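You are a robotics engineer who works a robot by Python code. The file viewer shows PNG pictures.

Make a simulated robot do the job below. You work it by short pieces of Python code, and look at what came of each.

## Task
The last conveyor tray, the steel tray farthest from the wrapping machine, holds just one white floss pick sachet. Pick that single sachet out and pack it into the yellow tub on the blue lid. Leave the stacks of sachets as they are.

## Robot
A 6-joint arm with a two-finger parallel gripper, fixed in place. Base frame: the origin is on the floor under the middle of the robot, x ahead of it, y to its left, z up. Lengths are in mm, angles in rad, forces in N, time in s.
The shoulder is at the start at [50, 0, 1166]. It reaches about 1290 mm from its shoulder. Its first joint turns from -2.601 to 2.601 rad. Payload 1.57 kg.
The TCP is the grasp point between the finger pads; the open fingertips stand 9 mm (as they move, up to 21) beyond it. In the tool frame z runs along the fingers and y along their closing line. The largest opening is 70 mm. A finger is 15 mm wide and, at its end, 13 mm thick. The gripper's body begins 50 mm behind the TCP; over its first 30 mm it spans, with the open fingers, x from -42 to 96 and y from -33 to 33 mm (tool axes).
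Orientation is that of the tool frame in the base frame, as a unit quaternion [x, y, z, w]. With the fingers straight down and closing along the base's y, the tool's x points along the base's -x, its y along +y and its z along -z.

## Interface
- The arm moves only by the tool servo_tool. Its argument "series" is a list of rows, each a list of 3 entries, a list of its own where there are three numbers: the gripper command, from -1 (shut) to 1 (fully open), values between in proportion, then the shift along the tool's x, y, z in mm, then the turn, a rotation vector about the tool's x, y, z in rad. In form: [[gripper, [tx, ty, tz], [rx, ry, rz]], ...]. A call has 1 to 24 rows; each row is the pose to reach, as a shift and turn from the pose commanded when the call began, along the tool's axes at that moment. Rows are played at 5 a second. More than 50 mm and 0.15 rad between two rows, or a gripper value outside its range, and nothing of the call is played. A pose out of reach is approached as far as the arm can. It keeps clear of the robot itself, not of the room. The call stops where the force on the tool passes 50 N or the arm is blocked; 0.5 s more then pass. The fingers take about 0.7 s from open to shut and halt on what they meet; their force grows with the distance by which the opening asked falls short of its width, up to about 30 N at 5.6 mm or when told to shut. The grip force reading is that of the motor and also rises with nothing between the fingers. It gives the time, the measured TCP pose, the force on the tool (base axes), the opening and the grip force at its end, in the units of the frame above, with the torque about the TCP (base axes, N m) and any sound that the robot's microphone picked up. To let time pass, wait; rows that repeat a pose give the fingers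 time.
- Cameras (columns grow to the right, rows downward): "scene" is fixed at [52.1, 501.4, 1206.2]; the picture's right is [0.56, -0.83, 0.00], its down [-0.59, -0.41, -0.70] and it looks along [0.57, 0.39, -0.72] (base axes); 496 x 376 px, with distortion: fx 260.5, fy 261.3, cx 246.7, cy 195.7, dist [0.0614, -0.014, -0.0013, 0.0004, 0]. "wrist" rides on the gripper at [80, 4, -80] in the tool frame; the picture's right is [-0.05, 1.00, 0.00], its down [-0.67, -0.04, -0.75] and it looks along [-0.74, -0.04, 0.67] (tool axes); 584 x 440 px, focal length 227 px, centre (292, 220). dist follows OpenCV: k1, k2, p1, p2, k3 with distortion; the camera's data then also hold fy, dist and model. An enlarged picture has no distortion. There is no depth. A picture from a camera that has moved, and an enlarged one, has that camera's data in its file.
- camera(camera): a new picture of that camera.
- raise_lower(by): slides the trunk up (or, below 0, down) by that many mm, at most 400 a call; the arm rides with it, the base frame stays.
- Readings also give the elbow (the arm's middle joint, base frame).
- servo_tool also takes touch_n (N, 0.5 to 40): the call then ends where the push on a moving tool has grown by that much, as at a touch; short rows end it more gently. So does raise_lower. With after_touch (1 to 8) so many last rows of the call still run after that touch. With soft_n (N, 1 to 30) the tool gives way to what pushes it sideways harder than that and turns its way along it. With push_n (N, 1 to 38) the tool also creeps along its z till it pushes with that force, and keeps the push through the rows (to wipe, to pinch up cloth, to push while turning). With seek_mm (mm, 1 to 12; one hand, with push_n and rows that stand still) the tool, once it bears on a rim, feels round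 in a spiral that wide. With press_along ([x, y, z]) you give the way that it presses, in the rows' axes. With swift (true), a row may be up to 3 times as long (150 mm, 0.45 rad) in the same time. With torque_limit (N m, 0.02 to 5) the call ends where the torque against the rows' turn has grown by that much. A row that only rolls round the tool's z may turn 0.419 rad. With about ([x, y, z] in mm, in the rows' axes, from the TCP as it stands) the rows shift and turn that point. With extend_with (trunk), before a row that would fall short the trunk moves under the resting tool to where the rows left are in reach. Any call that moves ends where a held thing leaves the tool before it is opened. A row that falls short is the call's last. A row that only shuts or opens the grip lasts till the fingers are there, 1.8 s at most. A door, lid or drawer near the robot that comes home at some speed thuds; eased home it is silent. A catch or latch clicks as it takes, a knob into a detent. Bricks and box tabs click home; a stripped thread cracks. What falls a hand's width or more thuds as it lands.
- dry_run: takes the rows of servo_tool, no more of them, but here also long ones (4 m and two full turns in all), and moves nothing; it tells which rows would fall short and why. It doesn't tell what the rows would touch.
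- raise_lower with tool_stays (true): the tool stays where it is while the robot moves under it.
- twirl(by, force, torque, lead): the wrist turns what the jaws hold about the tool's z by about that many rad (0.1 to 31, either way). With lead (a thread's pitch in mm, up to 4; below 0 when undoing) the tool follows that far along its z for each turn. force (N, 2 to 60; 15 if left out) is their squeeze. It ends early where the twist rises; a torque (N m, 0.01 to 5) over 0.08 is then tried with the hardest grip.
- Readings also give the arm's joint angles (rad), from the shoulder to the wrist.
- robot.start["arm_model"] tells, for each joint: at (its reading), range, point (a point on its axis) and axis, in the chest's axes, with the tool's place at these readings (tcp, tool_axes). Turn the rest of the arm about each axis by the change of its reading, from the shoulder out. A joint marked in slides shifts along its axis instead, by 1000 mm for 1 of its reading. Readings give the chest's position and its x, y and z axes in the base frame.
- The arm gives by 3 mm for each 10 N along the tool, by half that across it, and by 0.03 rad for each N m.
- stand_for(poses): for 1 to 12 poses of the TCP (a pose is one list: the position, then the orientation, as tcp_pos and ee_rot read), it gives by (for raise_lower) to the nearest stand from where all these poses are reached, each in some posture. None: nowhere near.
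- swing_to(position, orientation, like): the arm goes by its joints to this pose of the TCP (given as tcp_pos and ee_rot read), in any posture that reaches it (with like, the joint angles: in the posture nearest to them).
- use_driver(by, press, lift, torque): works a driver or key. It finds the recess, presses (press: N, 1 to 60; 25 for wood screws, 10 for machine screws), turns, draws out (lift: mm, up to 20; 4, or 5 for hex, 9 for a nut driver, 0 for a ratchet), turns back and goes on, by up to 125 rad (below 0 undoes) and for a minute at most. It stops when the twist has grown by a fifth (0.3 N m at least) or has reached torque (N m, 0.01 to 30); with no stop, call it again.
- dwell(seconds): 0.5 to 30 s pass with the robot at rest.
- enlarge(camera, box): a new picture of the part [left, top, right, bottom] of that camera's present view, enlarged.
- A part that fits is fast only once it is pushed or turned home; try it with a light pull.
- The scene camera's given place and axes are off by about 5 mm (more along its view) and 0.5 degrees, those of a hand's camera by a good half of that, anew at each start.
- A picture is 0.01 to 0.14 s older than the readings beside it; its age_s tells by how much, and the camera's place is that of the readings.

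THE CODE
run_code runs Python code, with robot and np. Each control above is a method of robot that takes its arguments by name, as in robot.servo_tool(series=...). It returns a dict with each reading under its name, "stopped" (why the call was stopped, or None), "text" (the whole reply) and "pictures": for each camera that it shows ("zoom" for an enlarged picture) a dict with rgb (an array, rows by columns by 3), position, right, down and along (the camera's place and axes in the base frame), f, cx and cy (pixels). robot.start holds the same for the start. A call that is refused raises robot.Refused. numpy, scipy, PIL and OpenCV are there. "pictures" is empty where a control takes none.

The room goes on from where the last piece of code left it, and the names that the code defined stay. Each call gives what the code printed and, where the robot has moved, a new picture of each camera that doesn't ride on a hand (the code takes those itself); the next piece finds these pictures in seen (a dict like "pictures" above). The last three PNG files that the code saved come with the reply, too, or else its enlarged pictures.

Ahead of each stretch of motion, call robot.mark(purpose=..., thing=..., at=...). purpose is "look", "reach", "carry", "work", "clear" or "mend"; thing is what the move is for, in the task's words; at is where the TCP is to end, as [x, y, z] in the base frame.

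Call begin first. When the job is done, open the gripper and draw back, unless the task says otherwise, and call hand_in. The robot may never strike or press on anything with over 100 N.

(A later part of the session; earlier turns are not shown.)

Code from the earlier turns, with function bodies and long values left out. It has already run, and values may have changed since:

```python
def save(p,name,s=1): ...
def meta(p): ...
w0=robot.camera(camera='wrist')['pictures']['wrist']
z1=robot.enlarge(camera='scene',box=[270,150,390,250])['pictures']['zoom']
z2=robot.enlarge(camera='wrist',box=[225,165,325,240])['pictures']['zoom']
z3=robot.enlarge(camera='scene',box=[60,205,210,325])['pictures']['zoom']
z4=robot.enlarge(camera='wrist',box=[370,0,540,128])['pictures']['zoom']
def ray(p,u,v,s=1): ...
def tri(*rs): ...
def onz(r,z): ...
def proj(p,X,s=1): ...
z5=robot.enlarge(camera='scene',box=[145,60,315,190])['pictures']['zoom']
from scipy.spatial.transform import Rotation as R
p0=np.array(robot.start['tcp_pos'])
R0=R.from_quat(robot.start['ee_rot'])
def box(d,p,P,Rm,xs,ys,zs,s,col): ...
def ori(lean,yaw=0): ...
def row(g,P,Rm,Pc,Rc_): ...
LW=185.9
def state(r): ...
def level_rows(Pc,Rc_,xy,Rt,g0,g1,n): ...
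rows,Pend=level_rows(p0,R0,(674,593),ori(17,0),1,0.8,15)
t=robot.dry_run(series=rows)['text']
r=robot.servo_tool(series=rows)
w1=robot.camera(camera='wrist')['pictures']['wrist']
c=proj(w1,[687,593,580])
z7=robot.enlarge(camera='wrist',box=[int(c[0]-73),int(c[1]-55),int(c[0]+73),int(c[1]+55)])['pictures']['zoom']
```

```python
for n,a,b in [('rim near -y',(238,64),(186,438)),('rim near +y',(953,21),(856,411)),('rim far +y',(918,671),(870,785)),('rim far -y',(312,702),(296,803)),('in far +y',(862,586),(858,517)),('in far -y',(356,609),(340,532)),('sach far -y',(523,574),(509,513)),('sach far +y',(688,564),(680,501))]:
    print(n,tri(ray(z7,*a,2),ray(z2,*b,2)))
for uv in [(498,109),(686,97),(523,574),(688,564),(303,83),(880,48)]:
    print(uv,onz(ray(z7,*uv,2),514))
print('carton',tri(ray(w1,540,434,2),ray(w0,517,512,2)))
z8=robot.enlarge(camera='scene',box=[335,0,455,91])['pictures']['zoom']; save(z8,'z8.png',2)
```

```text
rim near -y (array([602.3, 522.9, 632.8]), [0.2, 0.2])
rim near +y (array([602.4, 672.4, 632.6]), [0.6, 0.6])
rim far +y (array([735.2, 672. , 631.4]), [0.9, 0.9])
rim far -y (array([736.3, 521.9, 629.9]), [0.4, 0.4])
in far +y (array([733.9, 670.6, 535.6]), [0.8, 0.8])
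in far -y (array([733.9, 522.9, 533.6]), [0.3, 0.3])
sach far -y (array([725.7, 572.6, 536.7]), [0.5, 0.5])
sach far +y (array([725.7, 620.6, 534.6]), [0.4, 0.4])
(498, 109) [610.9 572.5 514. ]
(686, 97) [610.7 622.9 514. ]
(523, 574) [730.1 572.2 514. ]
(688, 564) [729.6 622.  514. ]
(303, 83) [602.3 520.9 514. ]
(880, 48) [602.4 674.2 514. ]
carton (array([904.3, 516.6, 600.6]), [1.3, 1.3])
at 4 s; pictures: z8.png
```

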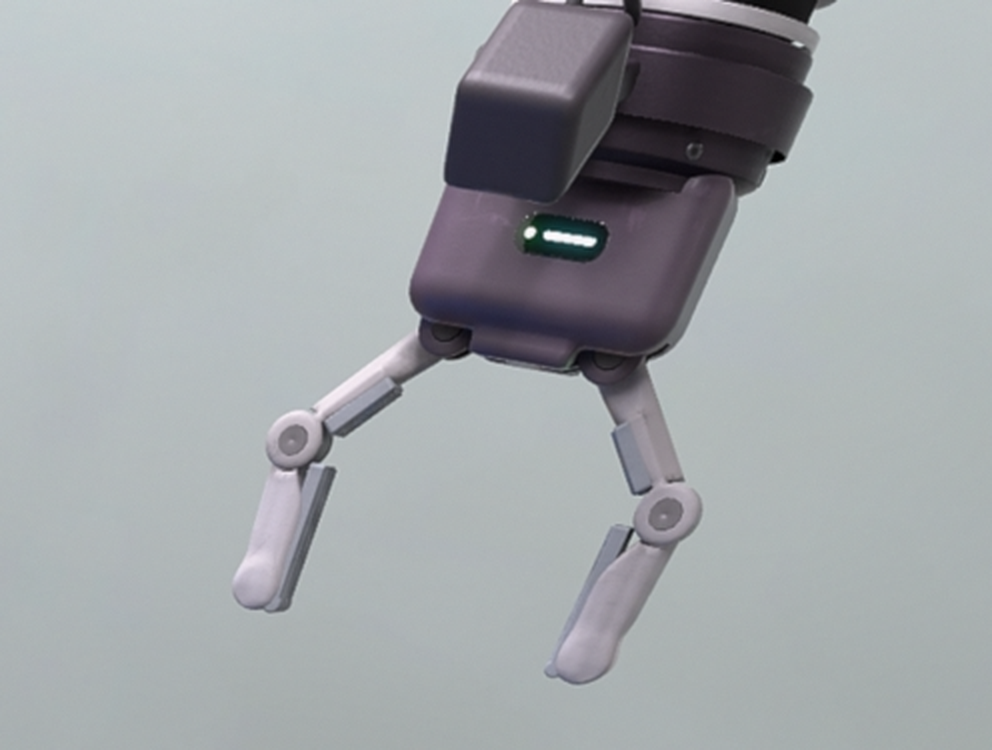

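```python
robot.mark(purpose='reach',thing='single white floss pick sachet in the last conveyor tray',at=[660,596,545])
r=robot.raise_lower(by=-300); print(r['text'])
w2=robot.camera(camera='wrist')['pictures']['wrist']; print(meta(w2)); save(w2,'w2.png',2)
z9=robot.enlarge(camera='wrist',box=[130,40,470,296])['pictures']['zoom']; save(z9,'z9.png',2)
z10=robot.enlarge(camera='scene',box=[260,100,430,229])['pictures']['zoom']; save(z10,'z10.png',2.5)
```

```text
clock: 7.4
tcp_pos: [675.4, 592.1, 687.8]
ee_rot: [-0.001, 0.989, -0.001, -0.148]
ft_force: [-1.1, 0.5, -0.7]
wrist_torque: [-0.01, 0.0, 0.02]
finger_gap: 63.7
grip_force: 0.0
joint angles: [-0.716, 0.0, 0.211, 0.211, 0.197, -1.794, 0.738]
elbow: [654.0, 525.8, 868.7]
trunk travel left (down, up): [-361.0, 609.0]
chest position: [-0.5, 0.6, 866.1]
chest axes: [[1.0, 0.0, 0.0001], [0.0, 1.0, -0.0001], [-0.0001, 0.0001, 1.0]]
{'position': array([622. , 595.9, 787.6]), 'right': array([ 0.0519,  0.9986, -0.0145]), 'down': array([ 0.8541, -0.0369,  0.5188]), 'along': array([ 0.5175, -0.0392, -0.8548]), 'f': 227.0, 'cx': 292.0, 'cy': 220.0, 'age_s': 0.037}
at 7 s; pictures: scene, w2.png, z9.png, z10.png
```

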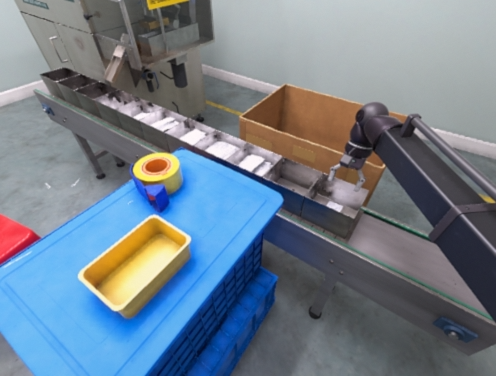

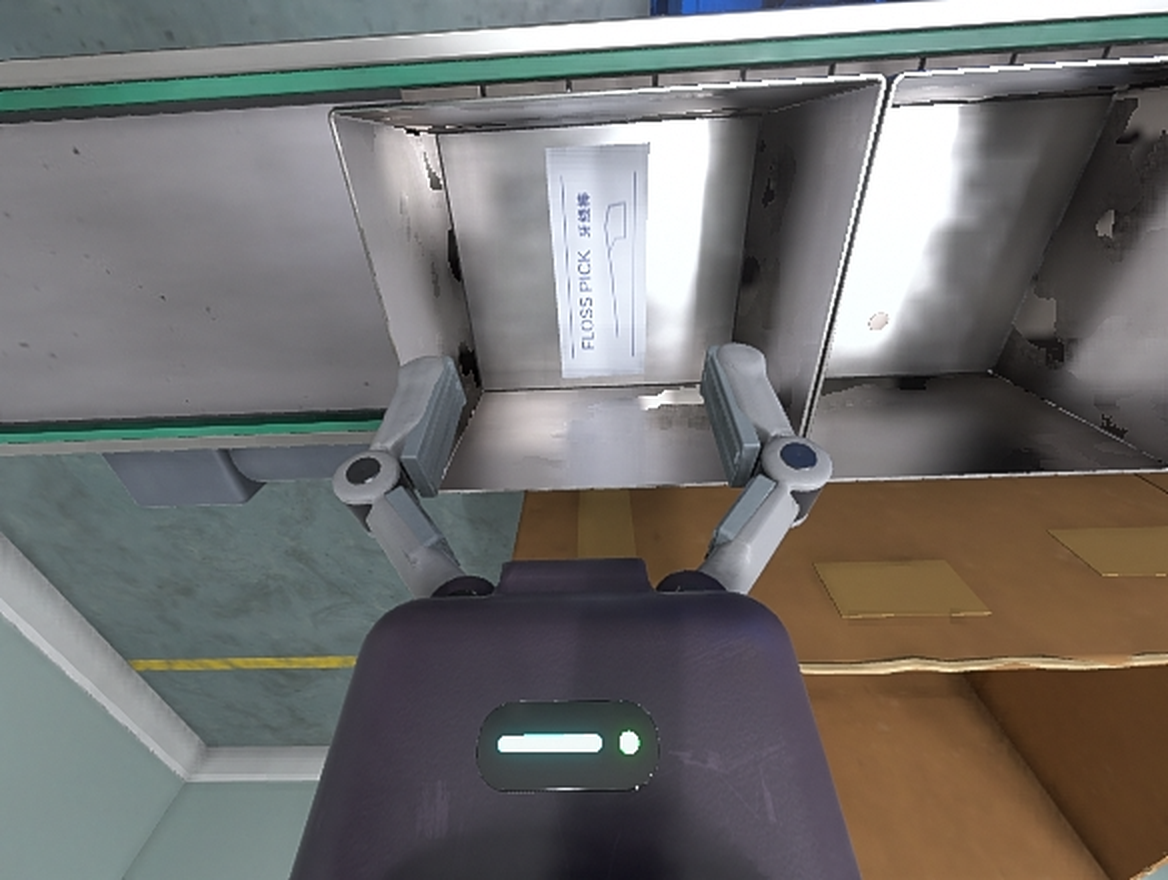

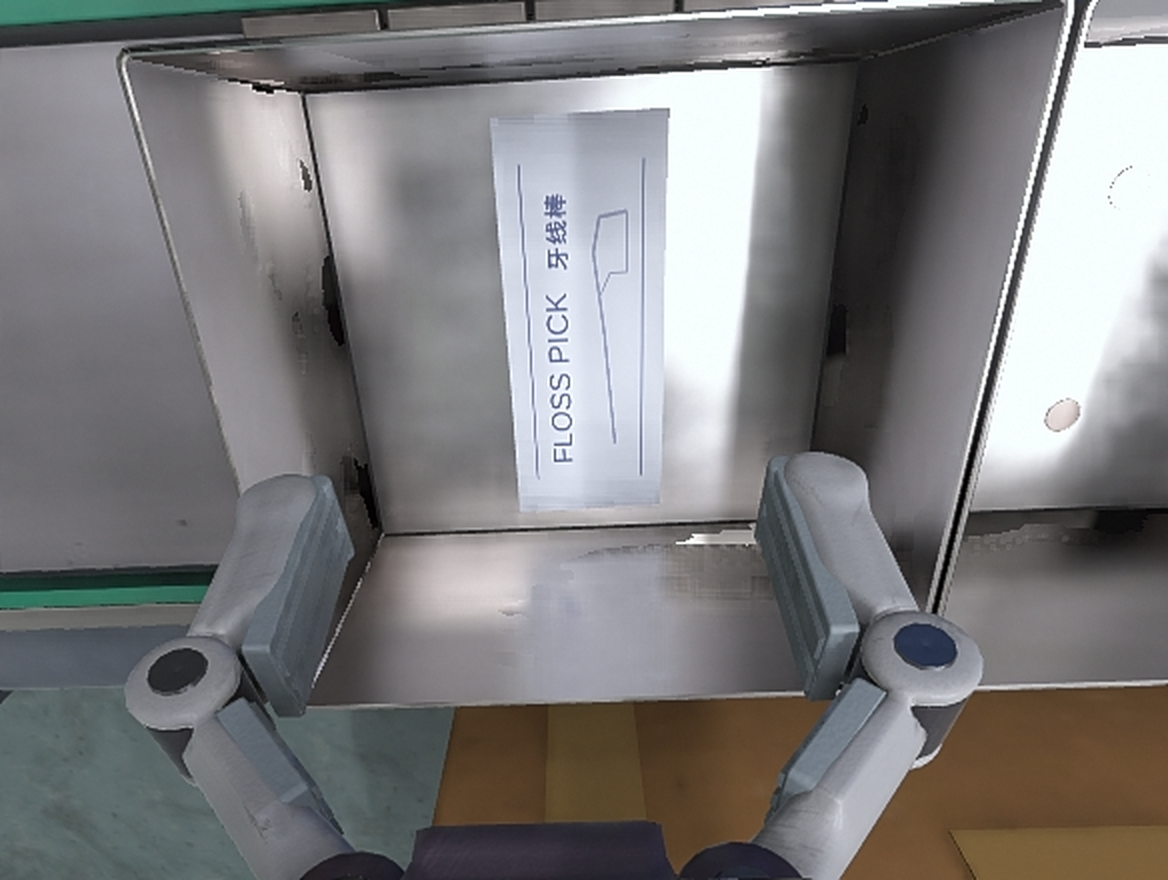

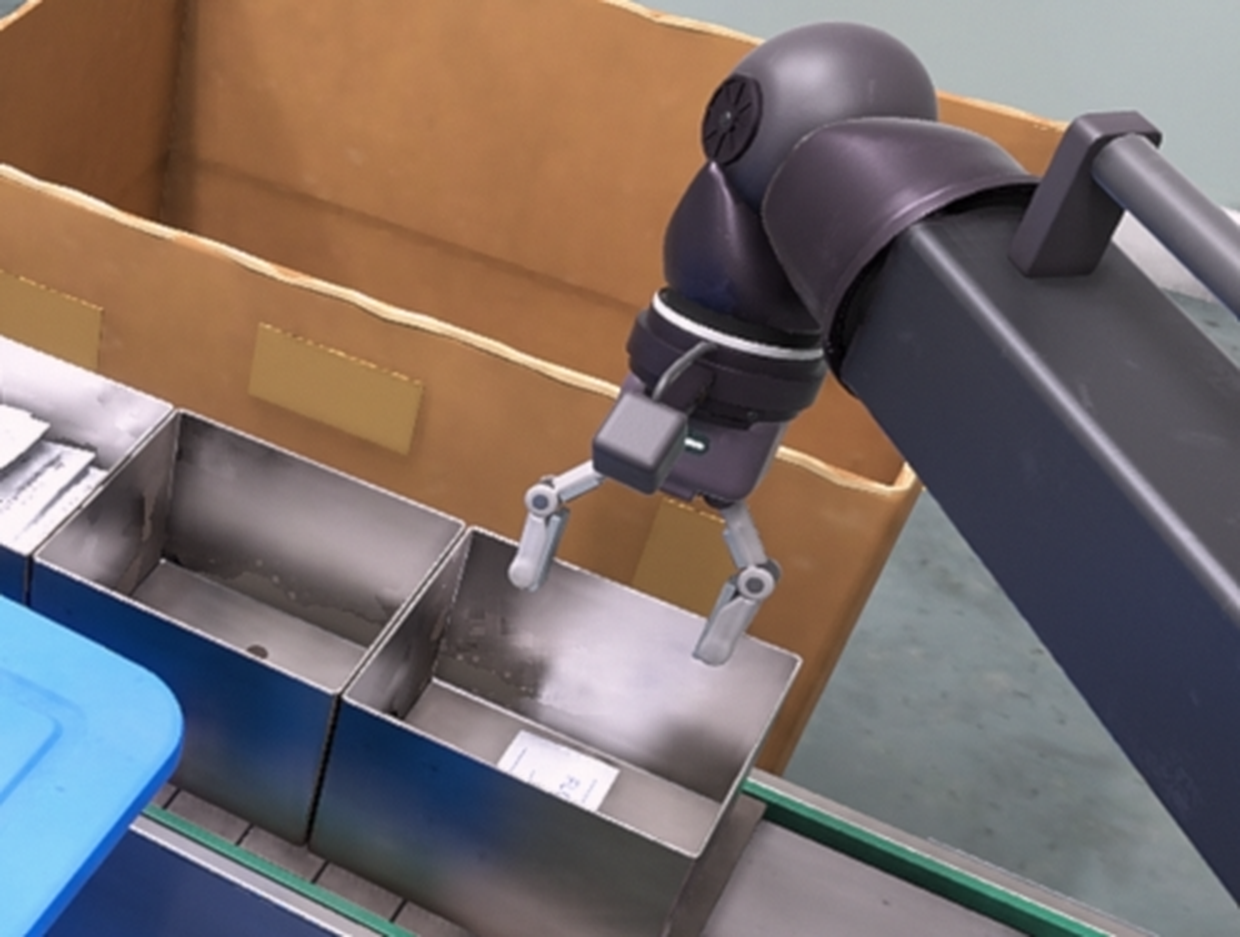

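```python
from scipy.optimize import least_squares
p2,R2=state(r)
views={'z1':(z1,2,'s'),'z2':(z2,2,'w'),'z7':(z7,2,'w'),'z9':(z9,2,'w'),'z5':(z5,2.5,'s'),'z8':(z8,2,'s'),'z10':(z10,2.5,'s'),'w0':(w0,2,'w'),'z3':(z3,2,'s'),'z4':(z4,2,'w')}
obs={
'rn-':{'z1':(680,510),'z2':(186,438),'z7':(238,64),'z9':(121,52)},
'rn+':{'z1':(316,346),'z2':(856,411),'z7':(953,21),'z9':(1070,-5)},
'rf+':{'z1':(448,172),'z2':(870,785),'z7':(918,671)},
'rf-':{'z1':(786,307),'z2':(296,803),'z7':(312,702)},
'if+':{'z1':(409,329),'z2':(858,517),'z7':(862,586)},
'if-':{'z2':(340,532),'z7':(356,609),'z9':(383,535)},
'in-':{'z7':(303,83),'z9':(303,94)},
'in+':{'z7':(880,48),'z9':(859,59)},
'sf-':{'z1':(599,421),'z2':(509,513),'z7':(523,574),'z9':(521,511)},
'sf+':{'z1':(499,381),'z2':(680,501),'z7':(688,564),'z9':(660,503)},
'sn-':{'z7':(498,109),'z9':(490,118)},
'sn+':{'z7':(686,97),'z9':(669,108)},
'l-':{'z2':(527,480),'z7':(544,531),'z9':(538,479)},
'l+':{'z2':(651,475),'z7':(665,525),'z9':(641,475)},
't1':{'z3':(832,208),'z4':(180,143)},
'lid':{'z3':(895,153),'z4':(177,458)},
}
names=list(obs)
X0=np.array([tri(*[ray(views[k][0],*uv,views[k][1]) for k,uv in obs[n].items()])[0] for n in names])
def corr(p,c):
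    M=np.c_[p['right'],p['down'],p['along']]
    M2=M@R.from_rotvec(c[3:6]).as_matrix()
    q=dict(p); q['position']=p['position']+M@c[:3]; q['right'],q['down'],q['along']=M2.T
    return q
# tool pose from the wrist camera's pose
Mt=R0.inv().as_matrix()@np.c_[w0['right'],w0['down'],w0['along']]; ct=np.array([80,4,-80.])
def toolpose(w):
    Rm=np.c_[w['right'],w['down'],w['along']]@np.linalg.inv(Mt); return w['position']-Rm@ct,Rm
kobs=[(w0,0,'w0',-1,(345,483)),(w0,0,'w0',1,(819,466)),(w0,0,'z5',1,(474,540)),(w0,0,'z5',-1,(897,714)),
      (w2,1,'z9',-1,(177,670)),(w2,1,'z9',1,(925,645)),(w2,1,'z10',1,(540,501)),(w2,1,'z10',-1,(756,583)),(w1,1,'z8',1,(292,440)),(w1,1,'z8',-1,(665,514))]
def res(x):
    cw,cs,K,X=x[:6],x[6:12],x[12:17],x[17:].reshape(-1,3)
    V={k:corr(v[0],cw if v[2]=='w' else cs) for k,v in views.items()}
    e=[cw[:3]/2,cw[3:]/0.005,cs[:3]/np.array([5,5,8]),cs[3:]/0.009]
    def one(k,P,uv):
        dep=(P-V[k]['position'])@V[k]['along']
        return (proj(V[k],P,views[k][1])-uv)/views[k][1]/V[k]['f']*dep/(0.4+dep*0.001)
    for n,P in zip(names,X):
        for k,uv in obs[n].items(): e.append(one(k,P,uv))
    for w,i,k,sg,uv in kobs:
        P,Rm=toolpose(w); e.append(one(k,P+Rm@np.array([K[0],sg*K[1+2*i],K[2+2*i]]),uv))
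    return np.concatenate(e)
sol=least_squares(res,np.r_[np.zeros(12),8,43,-25,40,-22,X0.ravel()],x_scale='jac')
x=sol.x; cw,cs=x[:6],x[6:12]; print(sol.cost,len(sol.fun),cw.round(4),cs.round(4),x[12:17].round(1))
for n,P in zip(names,x[17:].reshape(-1,3)): print(n,P.round(1))
print(toolpose(w2)[0])
for n in ['sf-','sf+','sn-','sn+','rn-','rn+']:
    print(n,tri(ray(z7,*obs[n]['z7'],2),ray(z9,*obs[n]['z9'],2)))
```

```text
9.438140205892719 124 [ 6.2810e-01  8.1070e-01 -1.5989e+00 -9.4000e-03  4.7000e-03  3.0000e-04] [-3.9086  1.7062 -0.2731  0.0064 -0.005  -0.0088] [ 10.5  45.9 -28.6  43.  -25.8]
rn- [607.  525.8 636.7]
rn+ [607.2 674.8 636.2]
rf+ [738.8 674.8 637.5]
rf- [739.7 525.5 636.6]
if+ [738.8 673.7 540.7]
if- [738.4 526.6 540.2]
in- [608.7 526.3 537.6]
in+ [608.4 674.  536.8]
sf- [730.3 576.2 543. ]
sf+ [730.4 623.9 540.6]
sn- [616.7 576.  538.4]
sn+ [616.6 624.9 533.1]
l- [719.3 582.7 541.7]
l+ [719.4 617.2 541.6]
t1 [247.7 786.8 746. ]
lid [306.2 820.9 687.4]
[675.35483409 591.93106632 687.83019663]
sf- (array([723.4, 574.5, 550.5]), [0.8, 0.8])
sf+ (array([722.6, 620.5, 551.1]), [0.2, 0.2])
sn- (array([611.9, 571.6, 499.7]), [1.4, 1.4])
sn+ (array([613.1, 621.9, 542.5]), [1.8, 1.8])
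rn- (array([603.5, 522.2, 629. ]), [1.3, 1.3])
rn+ (array([604.4, 673. , 634.6]), [1.8, 1.8])
at 7 s; pictures: none, as the robot has not moved
```

```python
robot.mark(purpose='reach',thing='single white floss pick sachet in the last conveyor tray',at=[658,599.5,553])
rows,Pend=level_rows(p2,ori(17),(658.5,599.3),ori(17),0.8,0.8,3)
r=robot.servo_tool(series=rows); print(r['text'])
r=robot.raise_lower(by=-108,touch_n=6); print(r['text'])
w3=robot.camera(camera='wrist')['pictures']['wrist']; save(w3,'w3.png',2)
z11=robot.enlarge(camera='wrist',box=[130,50,470,306])['pictures']['zoom']; save(z11,'z11.png',2)
z12=robot.enlarge(camera='scene',box=[280,140,400,231])['pictures']['zoom']; save(z12,'z12.png',2.5)
```

```text
clock: 8.4
tcp_pos: [659.0, 599.0, 688.2]
ee_rot: [0.001, 0.989, 0.0, -0.147]
ft_force: [0.2, 0.5, 0.7]
wrist_torque: [-0.01, 0.0, 0.01]
finger_gap: 63.7
grip_force: 0.0
joint angles: [-0.735, 0.0, 0.208, 0.208, 0.201, -1.789, 0.757]
elbow: [637.5, 532.0, 866.2]
joints allow a turn about the tool's z of: [2.094, -3.665]
trunk travel left (down, up): [-361.0, 609.0]
chest position: [-0.4, 0.6, 866.1]
chest axes: [[1.0, 0.0, 0.0], [0.0, 1.0, -0.0001], [0.0, 0.0001, 1.0]]
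clock: 15.6
tcp_pos: [658.7, 598.6, 579.3]
ee_rot: [0.001, 0.989, 0.0, -0.148]
ft_force: [-0.1, -0.8, 0.1]
wrist_torque: [-0.03, 0.0, 0.02]
finger_gap: 63.7
grip_force: 0.0
joint angles: [-0.735, 0.0, 0.206, 0.206, 0.201, -1.791, 0.757]
elbow: [640.8, 532.4, 760.3]
trunk travel left (down, up): [-253.0, 717.0]
chest position: [-0.0, -0.9, 758.3]
chest axes: [[1.0, 0.0, 0.0001], [0.0, 1.0, 0.0], [-0.0001, 0.0, 1.0]]
at 16 s; pictures: scene, w3.png, z11.png, z12.png
```

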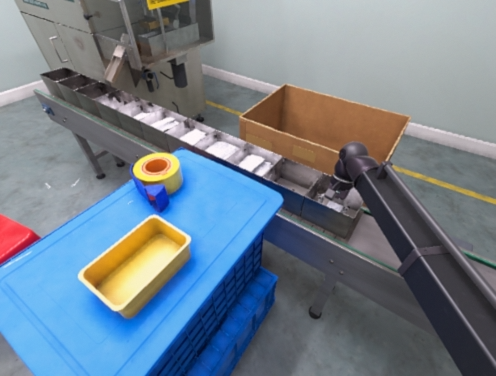

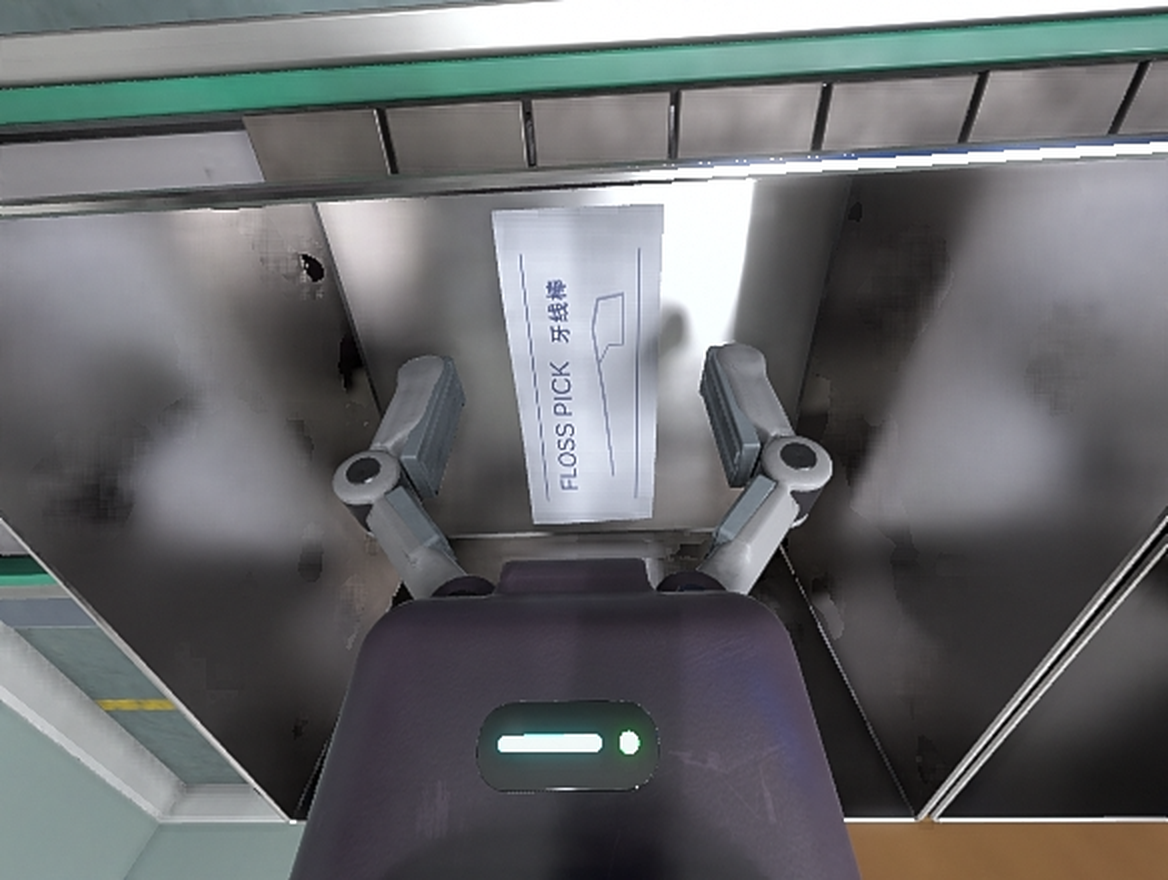

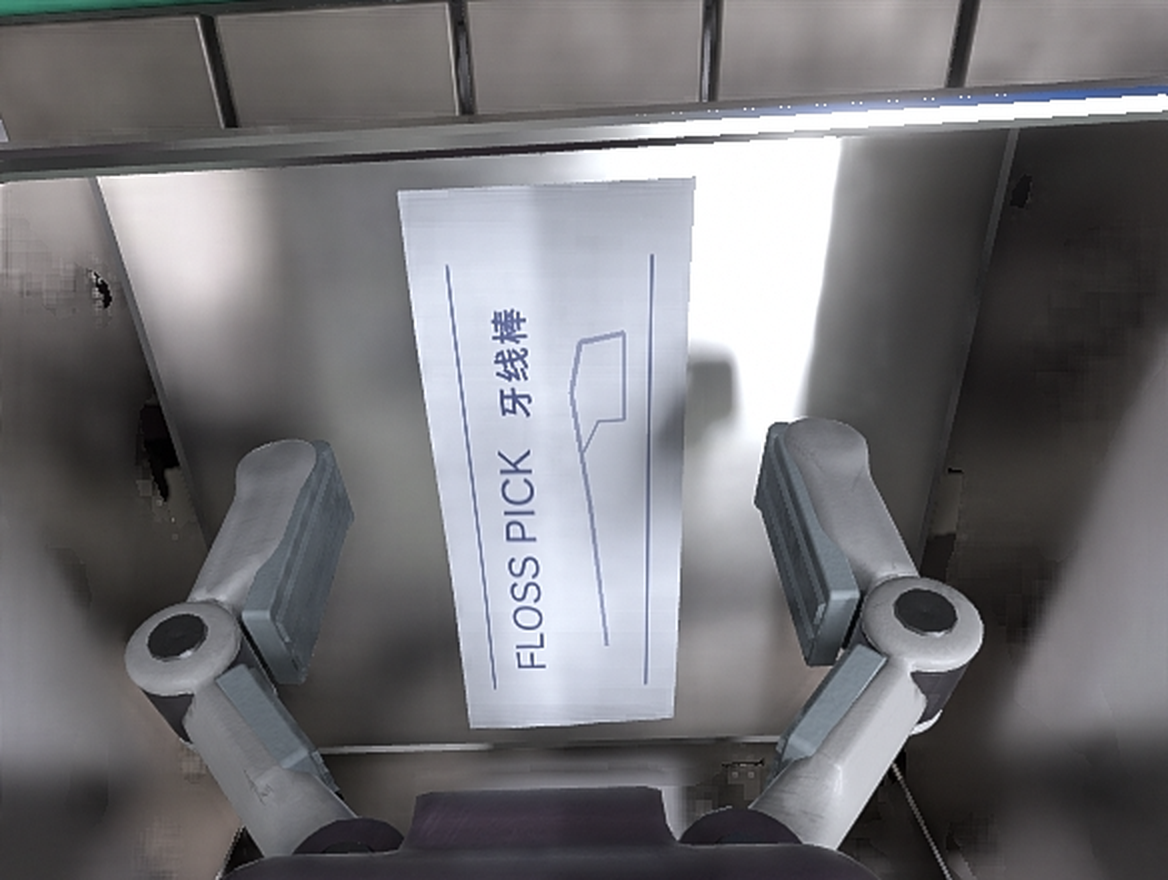

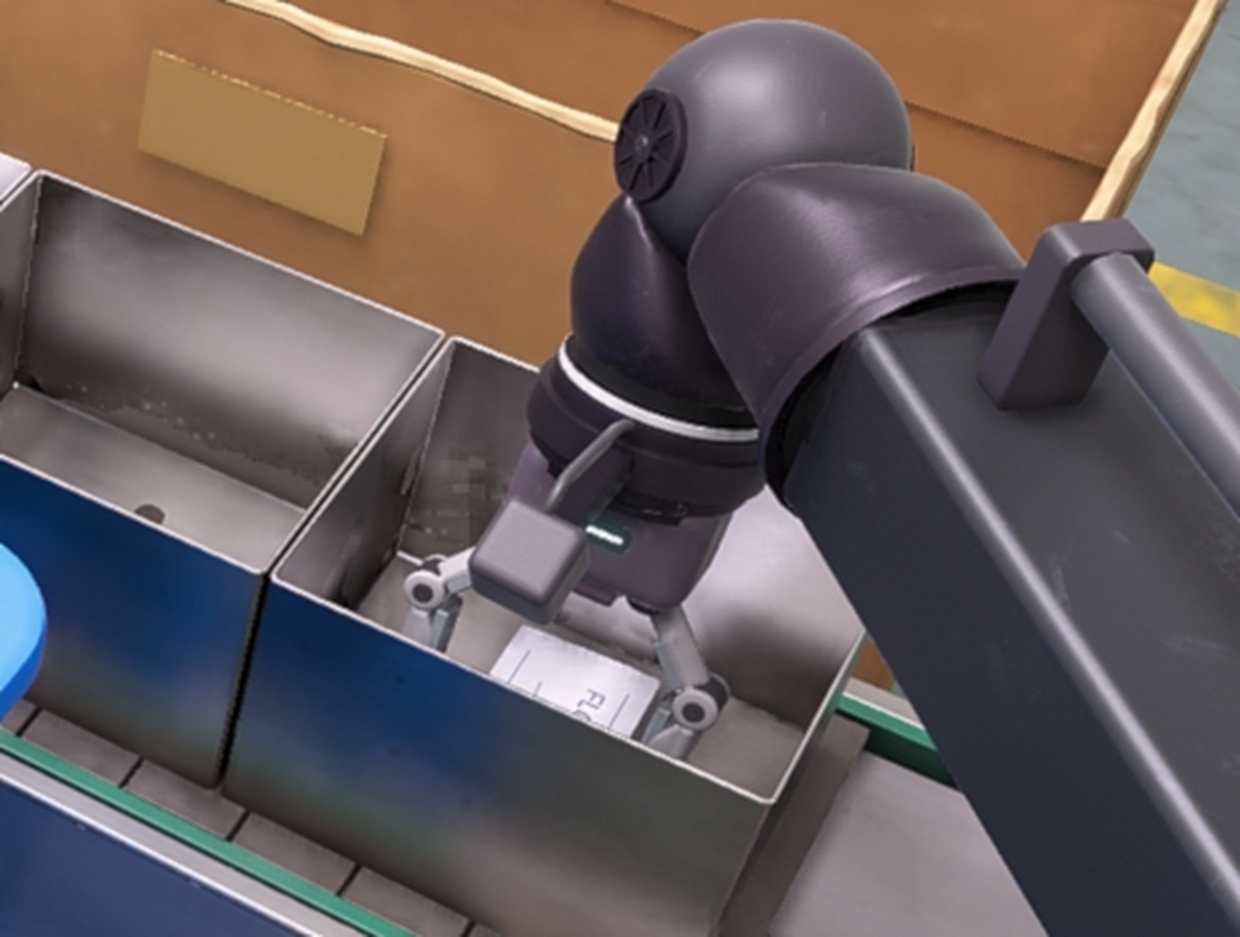

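```python
views['z11']=(z11,2,'w'); views['w3']=(w3,2,'w')
for n,uv in {'sf-':(471,728),'sf+':(674,717),'sn-':(397,192),'sn+':(695,177),'l-':(495,689),'l+':(646,684)}.items(): obs[n]['z11']=uv
obs['rf-']['w3']=(292,822); obs['rf+']['w3']=(920,819)
sol=least_squares(res,x,x_scale='jac')
x=sol.x; cw,cs=x[:6],x[6:12]; print(sol.cost,len(sol.fun),cw.round(4),cs.round(4),x[12:17].round(1))
for n,P in zip(names,x[17:].reshape(-1,3)): print(n,P.round(1))
c11=corr(z11,cw); P3,Rm3=toolpose(z11); print(P3)
def on_tool_y(p,uv,y,P,Rm,s=2):
    o,d=ray(p,*uv,s); o=Rm.T@(o-P); d=Rm.T@d; q=o+d*(y-o[1])/d[1]; return q.round(1),(P+Rm@q).round(1)
for uv,y in [((330,444),-32),((354,515),-32),((770,426),32),((754,500),32)]: print(on_tool_y(c11,uv,y,P3,Rm3))
```

```text
12.624799513104616 140 [ 7.2150e-01  1.0147e+00 -1.6950e-01 -9.2000e-03  4.4000e-03 -2.0000e-04] [-3.566   1.48    1.3855  0.0063 -0.0045 -0.0087] [  9.5  45.8 -27.9  42.9 -25.2]
rn- [608.  525.8 636. ]
rn+ [608.1 674.5 635.5]
rf+ [739.  674.6 637.9]
rf- [739.5 525.5 637.6]
if+ [739.4 673.4 540.3]
if- [739.1 526.5 539.6]
in- [609.5 525.8 535.3]
in+ [609.3 673.6 536.5]
sf- [730.8 576.  542.8]
sf+ [730.8 623.8 540.8]
sn- [617.2 575.6 539. ]
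sn+ [617.4 624.7 534.2]
l- [719.8 582.5 541.9]
l+ [719.9 617.1 541.6]
t1 [248.7 786.3 745.9]
lid [307.  820.2 687.6]
[658.11954395 599.23277598 581.62036825]
(array([  8.8, -32. ,  10.5]), array([646.6, 567.2, 574.1]))
(array([ -5.6, -32. ,  10.6]), array([660.4, 567.2, 569.9]))
(array([ 9.2, 32. ,  9.9]), array([646.4, 631.2, 574.8]))
(array([-6. , 32. , 10.9]), array([660.7, 631.2, 569.4]))
at 16 s; pictures: none, as the robot has not moved
```

```python
robot.mark(purpose='reach',thing='single white floss pick sachet in the last conveyor tray',at=[658.5,599,549])
r=robot.raise_lower(by=-35,touch_n=3); print(r['text'])
w4=robot.camera(camera='wrist')['pictures']['wrist']; save(w4,'w4.png',2); print(toolpose(w4)[0])
z13=robot.enlarge(camera='wrist',box=[190,120,400,278])['pictures']['zoom']; save(z13,'z13.png',2)
z14=robot.enlarge(camera='scene',box=[280,140,400,231])['pictures']['zoom']; save(z14,'z14.png',2.5)
```

```text
clock: 18.1
tcp_pos: [659.3, 598.6, 552.8]
ee_rot: [0.0, 0.989, 0.0, -0.147]
ft_force: [0.7, 0.1, 3.0]
wrist_torque: [0.0, -0.01, 0.02]
finger_gap: 63.9
grip_force: 0.8
joint angles: [-0.735, 0.0, 0.206, 0.206, 0.201, -1.789, 0.757]
elbow: [638.9, 534.0, 730.3]
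trunk travel left (down, up): [-225.0, 745.0]
chest position: [0.9, 0.7, 730.2]
chest axes: [[1.0, 0.0, 0.0003], [0.0, 1.0, 0.0001], [-0.0003, -0.0001, 1.0]]
stopped: the force on the tool changed by as much as was asked; the commanded pose is now the measured one
[657.29457053 600.08673449 553.09942713]
at 18 s; pictures: scene, w4.png, z13.png, z14.png
```

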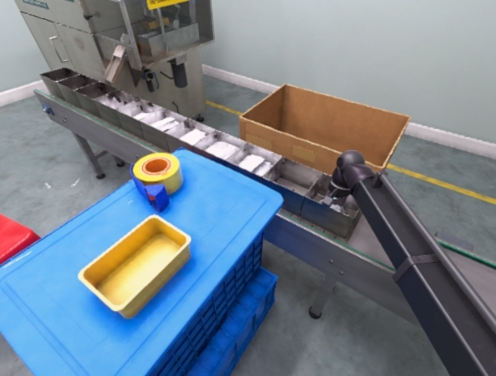

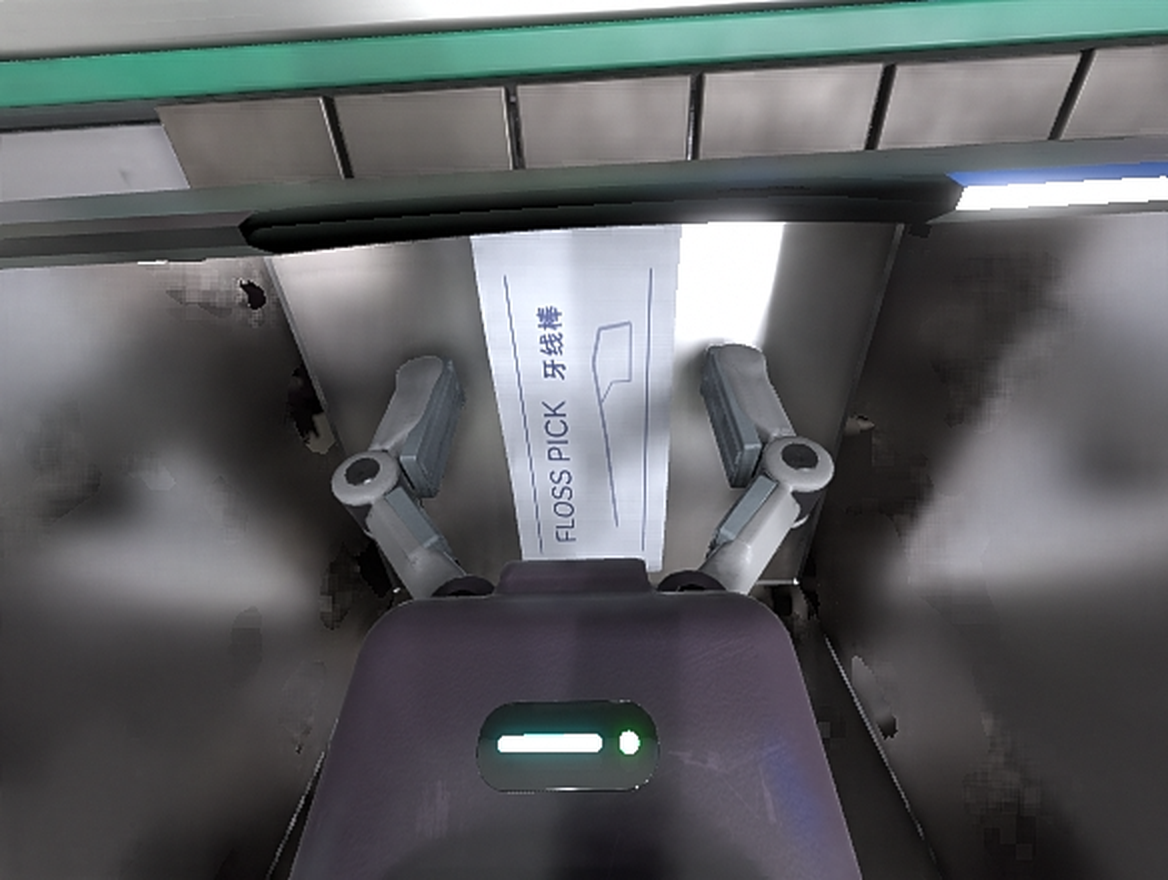

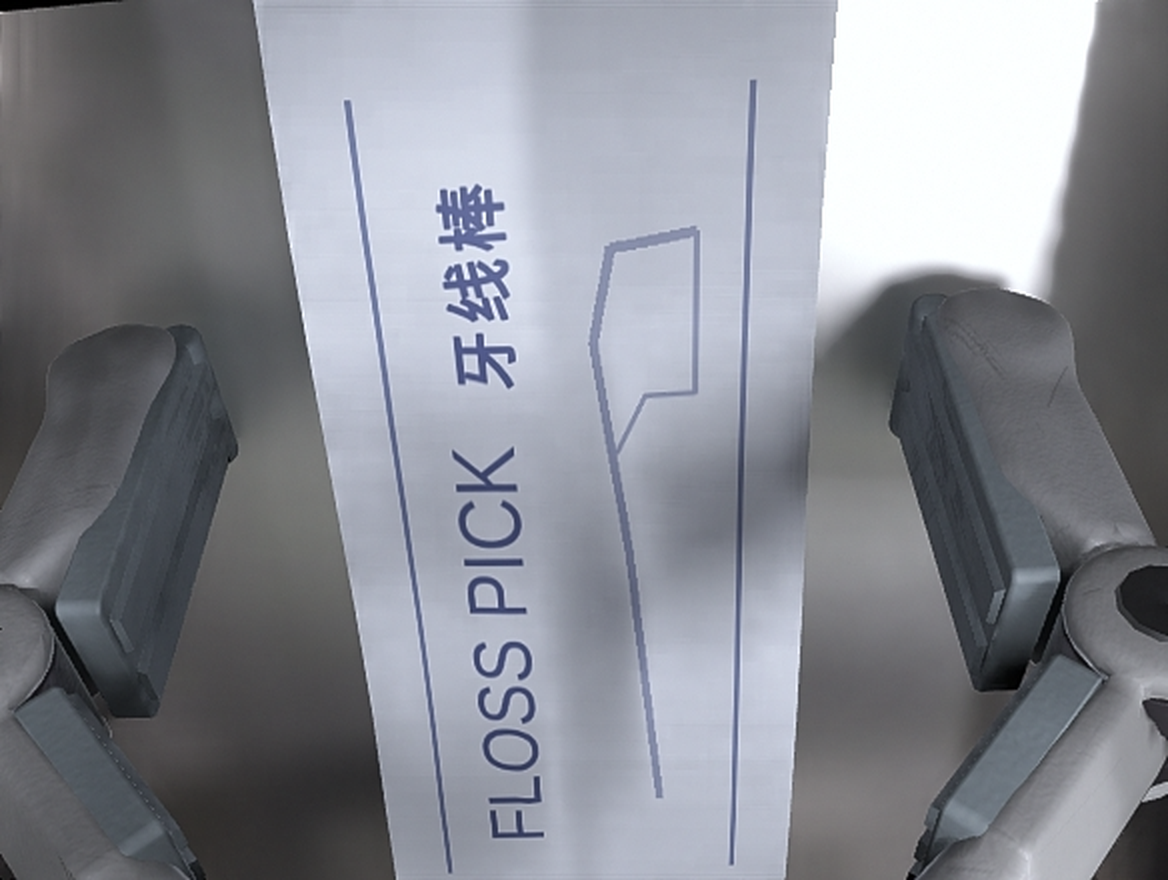

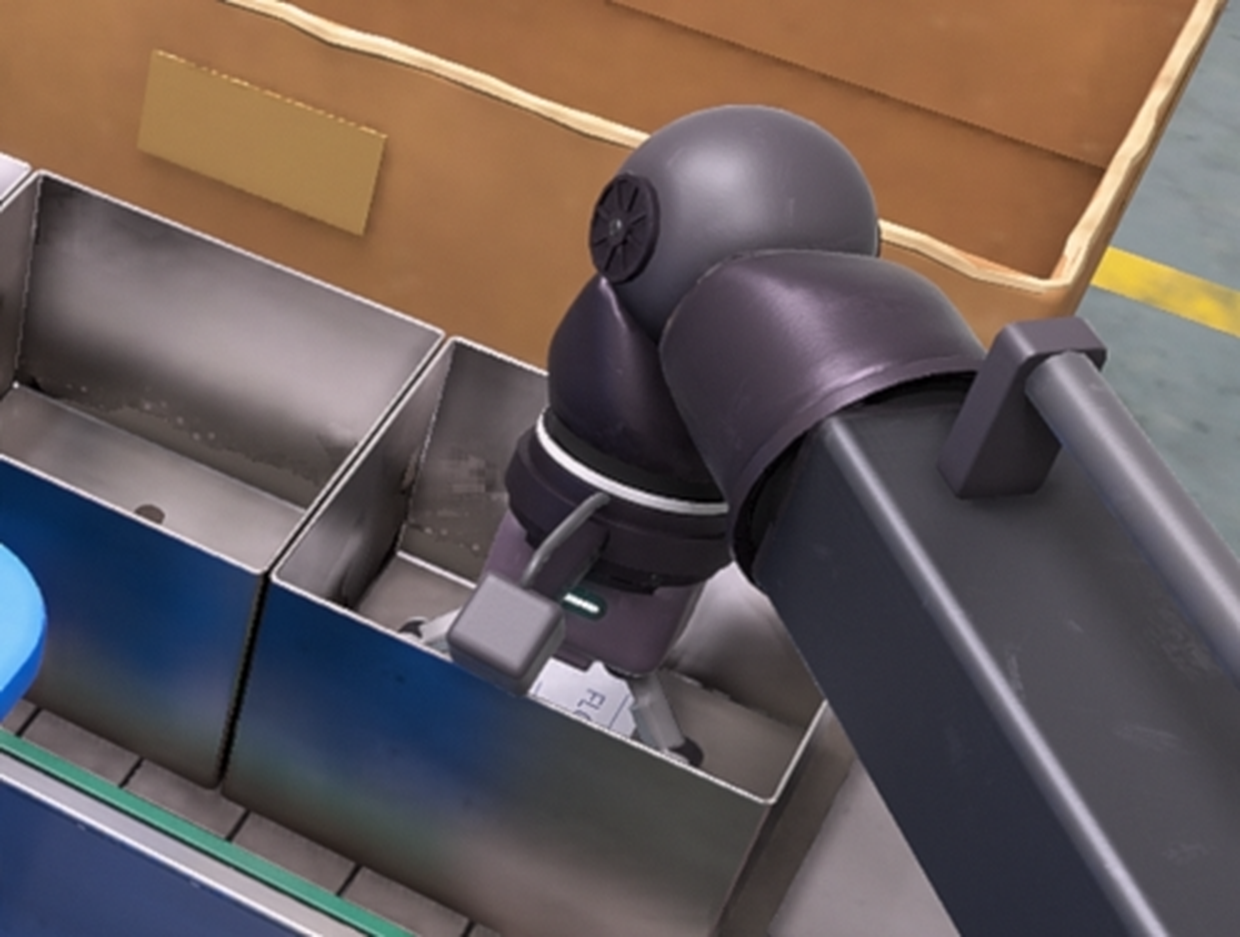

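```python
robot.mark(purpose='reach',thing='single white floss pick sachet in the last conveyor tray',at=[658.5,599,556.5])
r=robot.raise_lower(by=3.5); print(r['text'])
Z=[0,0,0]
r=robot.servo_tool(series=[[g,Z,Z] for g in (0.65,0.5,0.37,0.25,0.25)]); print(r['text'])
w5=robot.camera(camera='wrist')['pictures']['wrist']; save(w5,'w5.png',2); print(toolpose(w5)[0])
z15=robot.enlarge(camera='wrist',box=[190,120,400,278])['pictures']['zoom']; save(z15,'z15.png',2)
```

```text
clock: 19.1
tcp_pos: [658.1, 598.5, 556.7]
ee_rot: [0.0, 0.989, 0.0, -0.147]
ft_force: [-0.6, 0.4, -0.1]
wrist_torque: [0.0, -0.01, 0.01]
finger_gap: 62.2
grip_force: 0.0
joint angles: [-0.735, 0.0, 0.206, 0.206, 0.201, -1.789, 0.756]
elbow: [637.8, 534.5, 734.5]
trunk travel left (down, up): [-229.0, 741.0]
chest position: [-0.1, -1.0, 734.0]
chest axes: [[1.0, 0.0, 0.0001], [0.0, 1.0, -0.0001], [-0.0001, 0.0001, 1.0]]
clock: 20.9
tcp_pos: [659.8, 598.1, 557.5]
ee_rot: [0.0, 0.989, 0.0, -0.146]
ft_force: [1.7, -0.3, 16.7]
mean force: [0.57, -0.44, 6.45]
wrist_torque: [0.0, -0.04, 0.0]
finger_gap: 47.8
grip_force: 19.2
joint angles: [-0.735, 0.0, 0.206, 0.206, 0.201, -1.789, 0.756]
elbow: [639.5, 531.8, 734.5]
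joints allow a turn about the tool's z of: [2.094, -3.665]
trunk travel left (down, up): [-229.0, 741.0]
chest position: [-0.6, 0.3, 733.4]
chest axes: [[1.0, 0.0, 0.001], [0.0, 1.0, 0.0009], [-0.001, -0.0009, 1.0]]
[657.47597986 598.39402939 557.25394363]
at 21 s; pictures: scene, w5.png, z15.png
```

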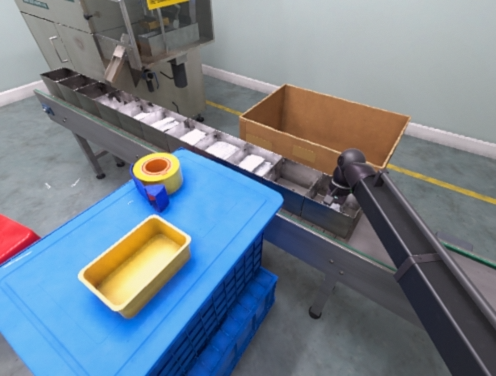

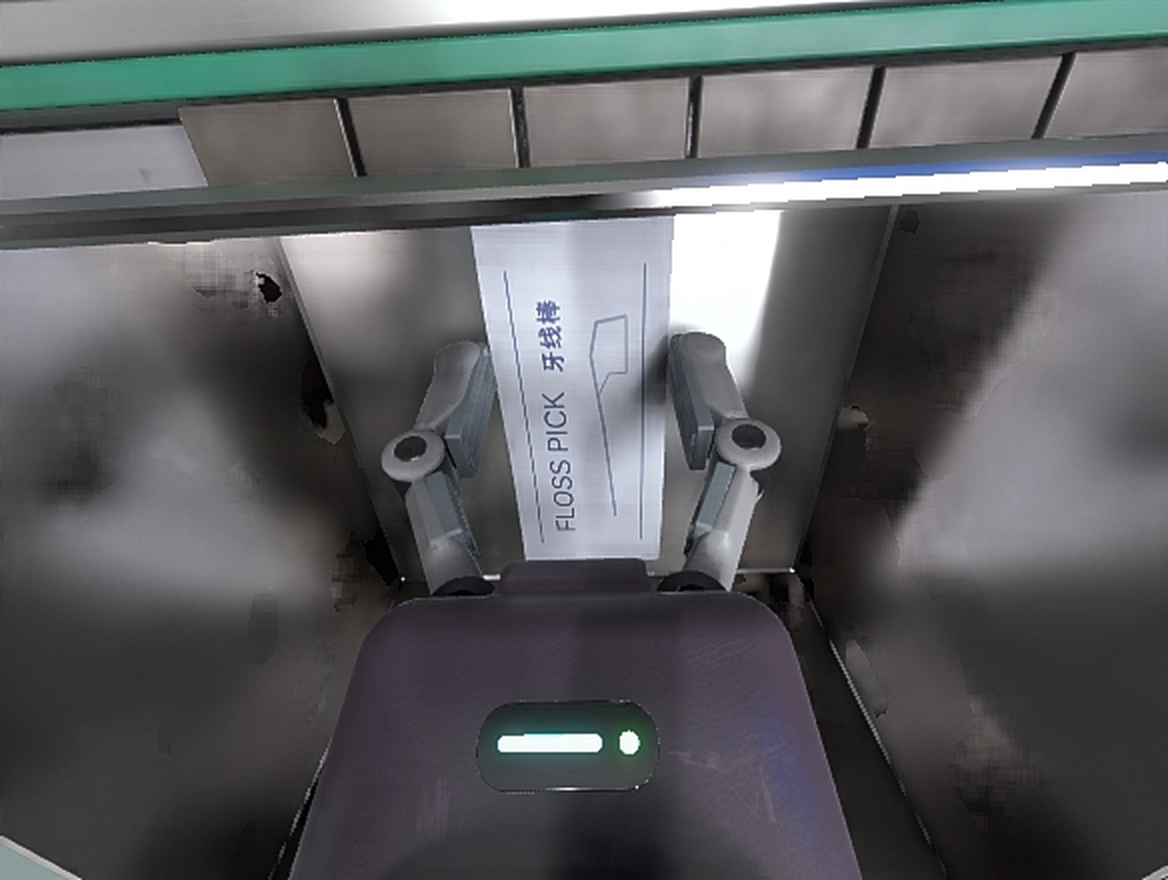

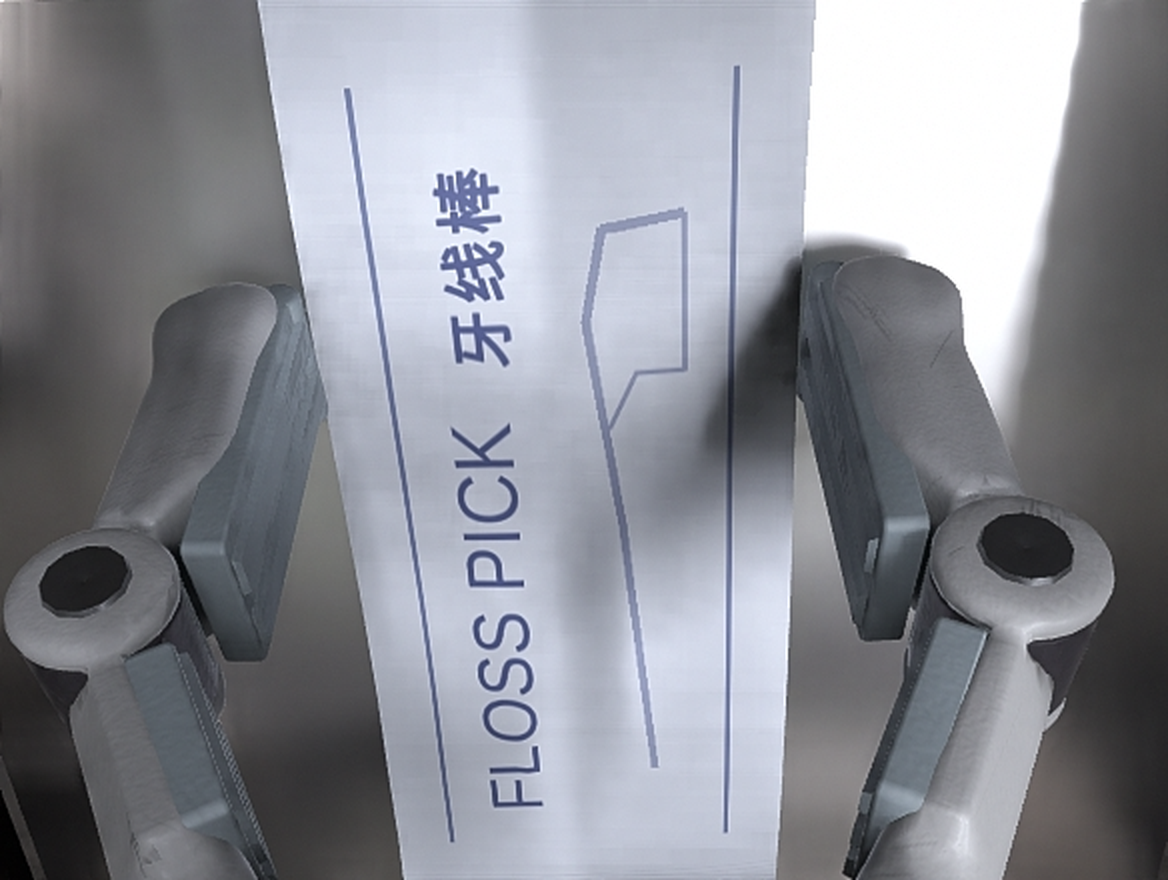

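```python
robot.mark(purpose='carry',thing='single white floss pick sachet',at=[658.5,599,850])
r=robot.raise_lower(by=22,touch_n=35); print(r['text'])
w6=robot.camera(camera='wrist')['pictures']['wrist']; save(w6,'w6.png',2); print(toolpose(w6)[0])
z16=robot.enlarge(camera='wrist',box=[190,120,400,278])['pictures']['zoom']; save(z16,'z16.png',2)
```

```text
clock: 22.7
tcp_pos: [658.5, 599.1, 577.4]
ee_rot: [0.0, 0.989, 0.0, -0.147]
ft_force: [-0.3, -1.0, 0.4]
wrist_torque: [-0.02, -0.01, 0.01]
finger_gap: 47.8
grip_force: 18.9
joint angles: [-0.735, 0.0, 0.206, 0.206, 0.201, -1.789, 0.757]
elbow: [637.5, 533.6, 757.0]
trunk travel left (down, up): [-251.0, 719.0]
chest position: [0.6, -1.1, 755.7]
chest axes: [[1.0, 0.0, 0.0001], [0.0, 1.0, 0.0], [-0.0001, 0.0, 1.0]]
[656.5838177  600.9280135  577.39935514]
at 23 s; pictures: scene, w6.png, z16.png
```

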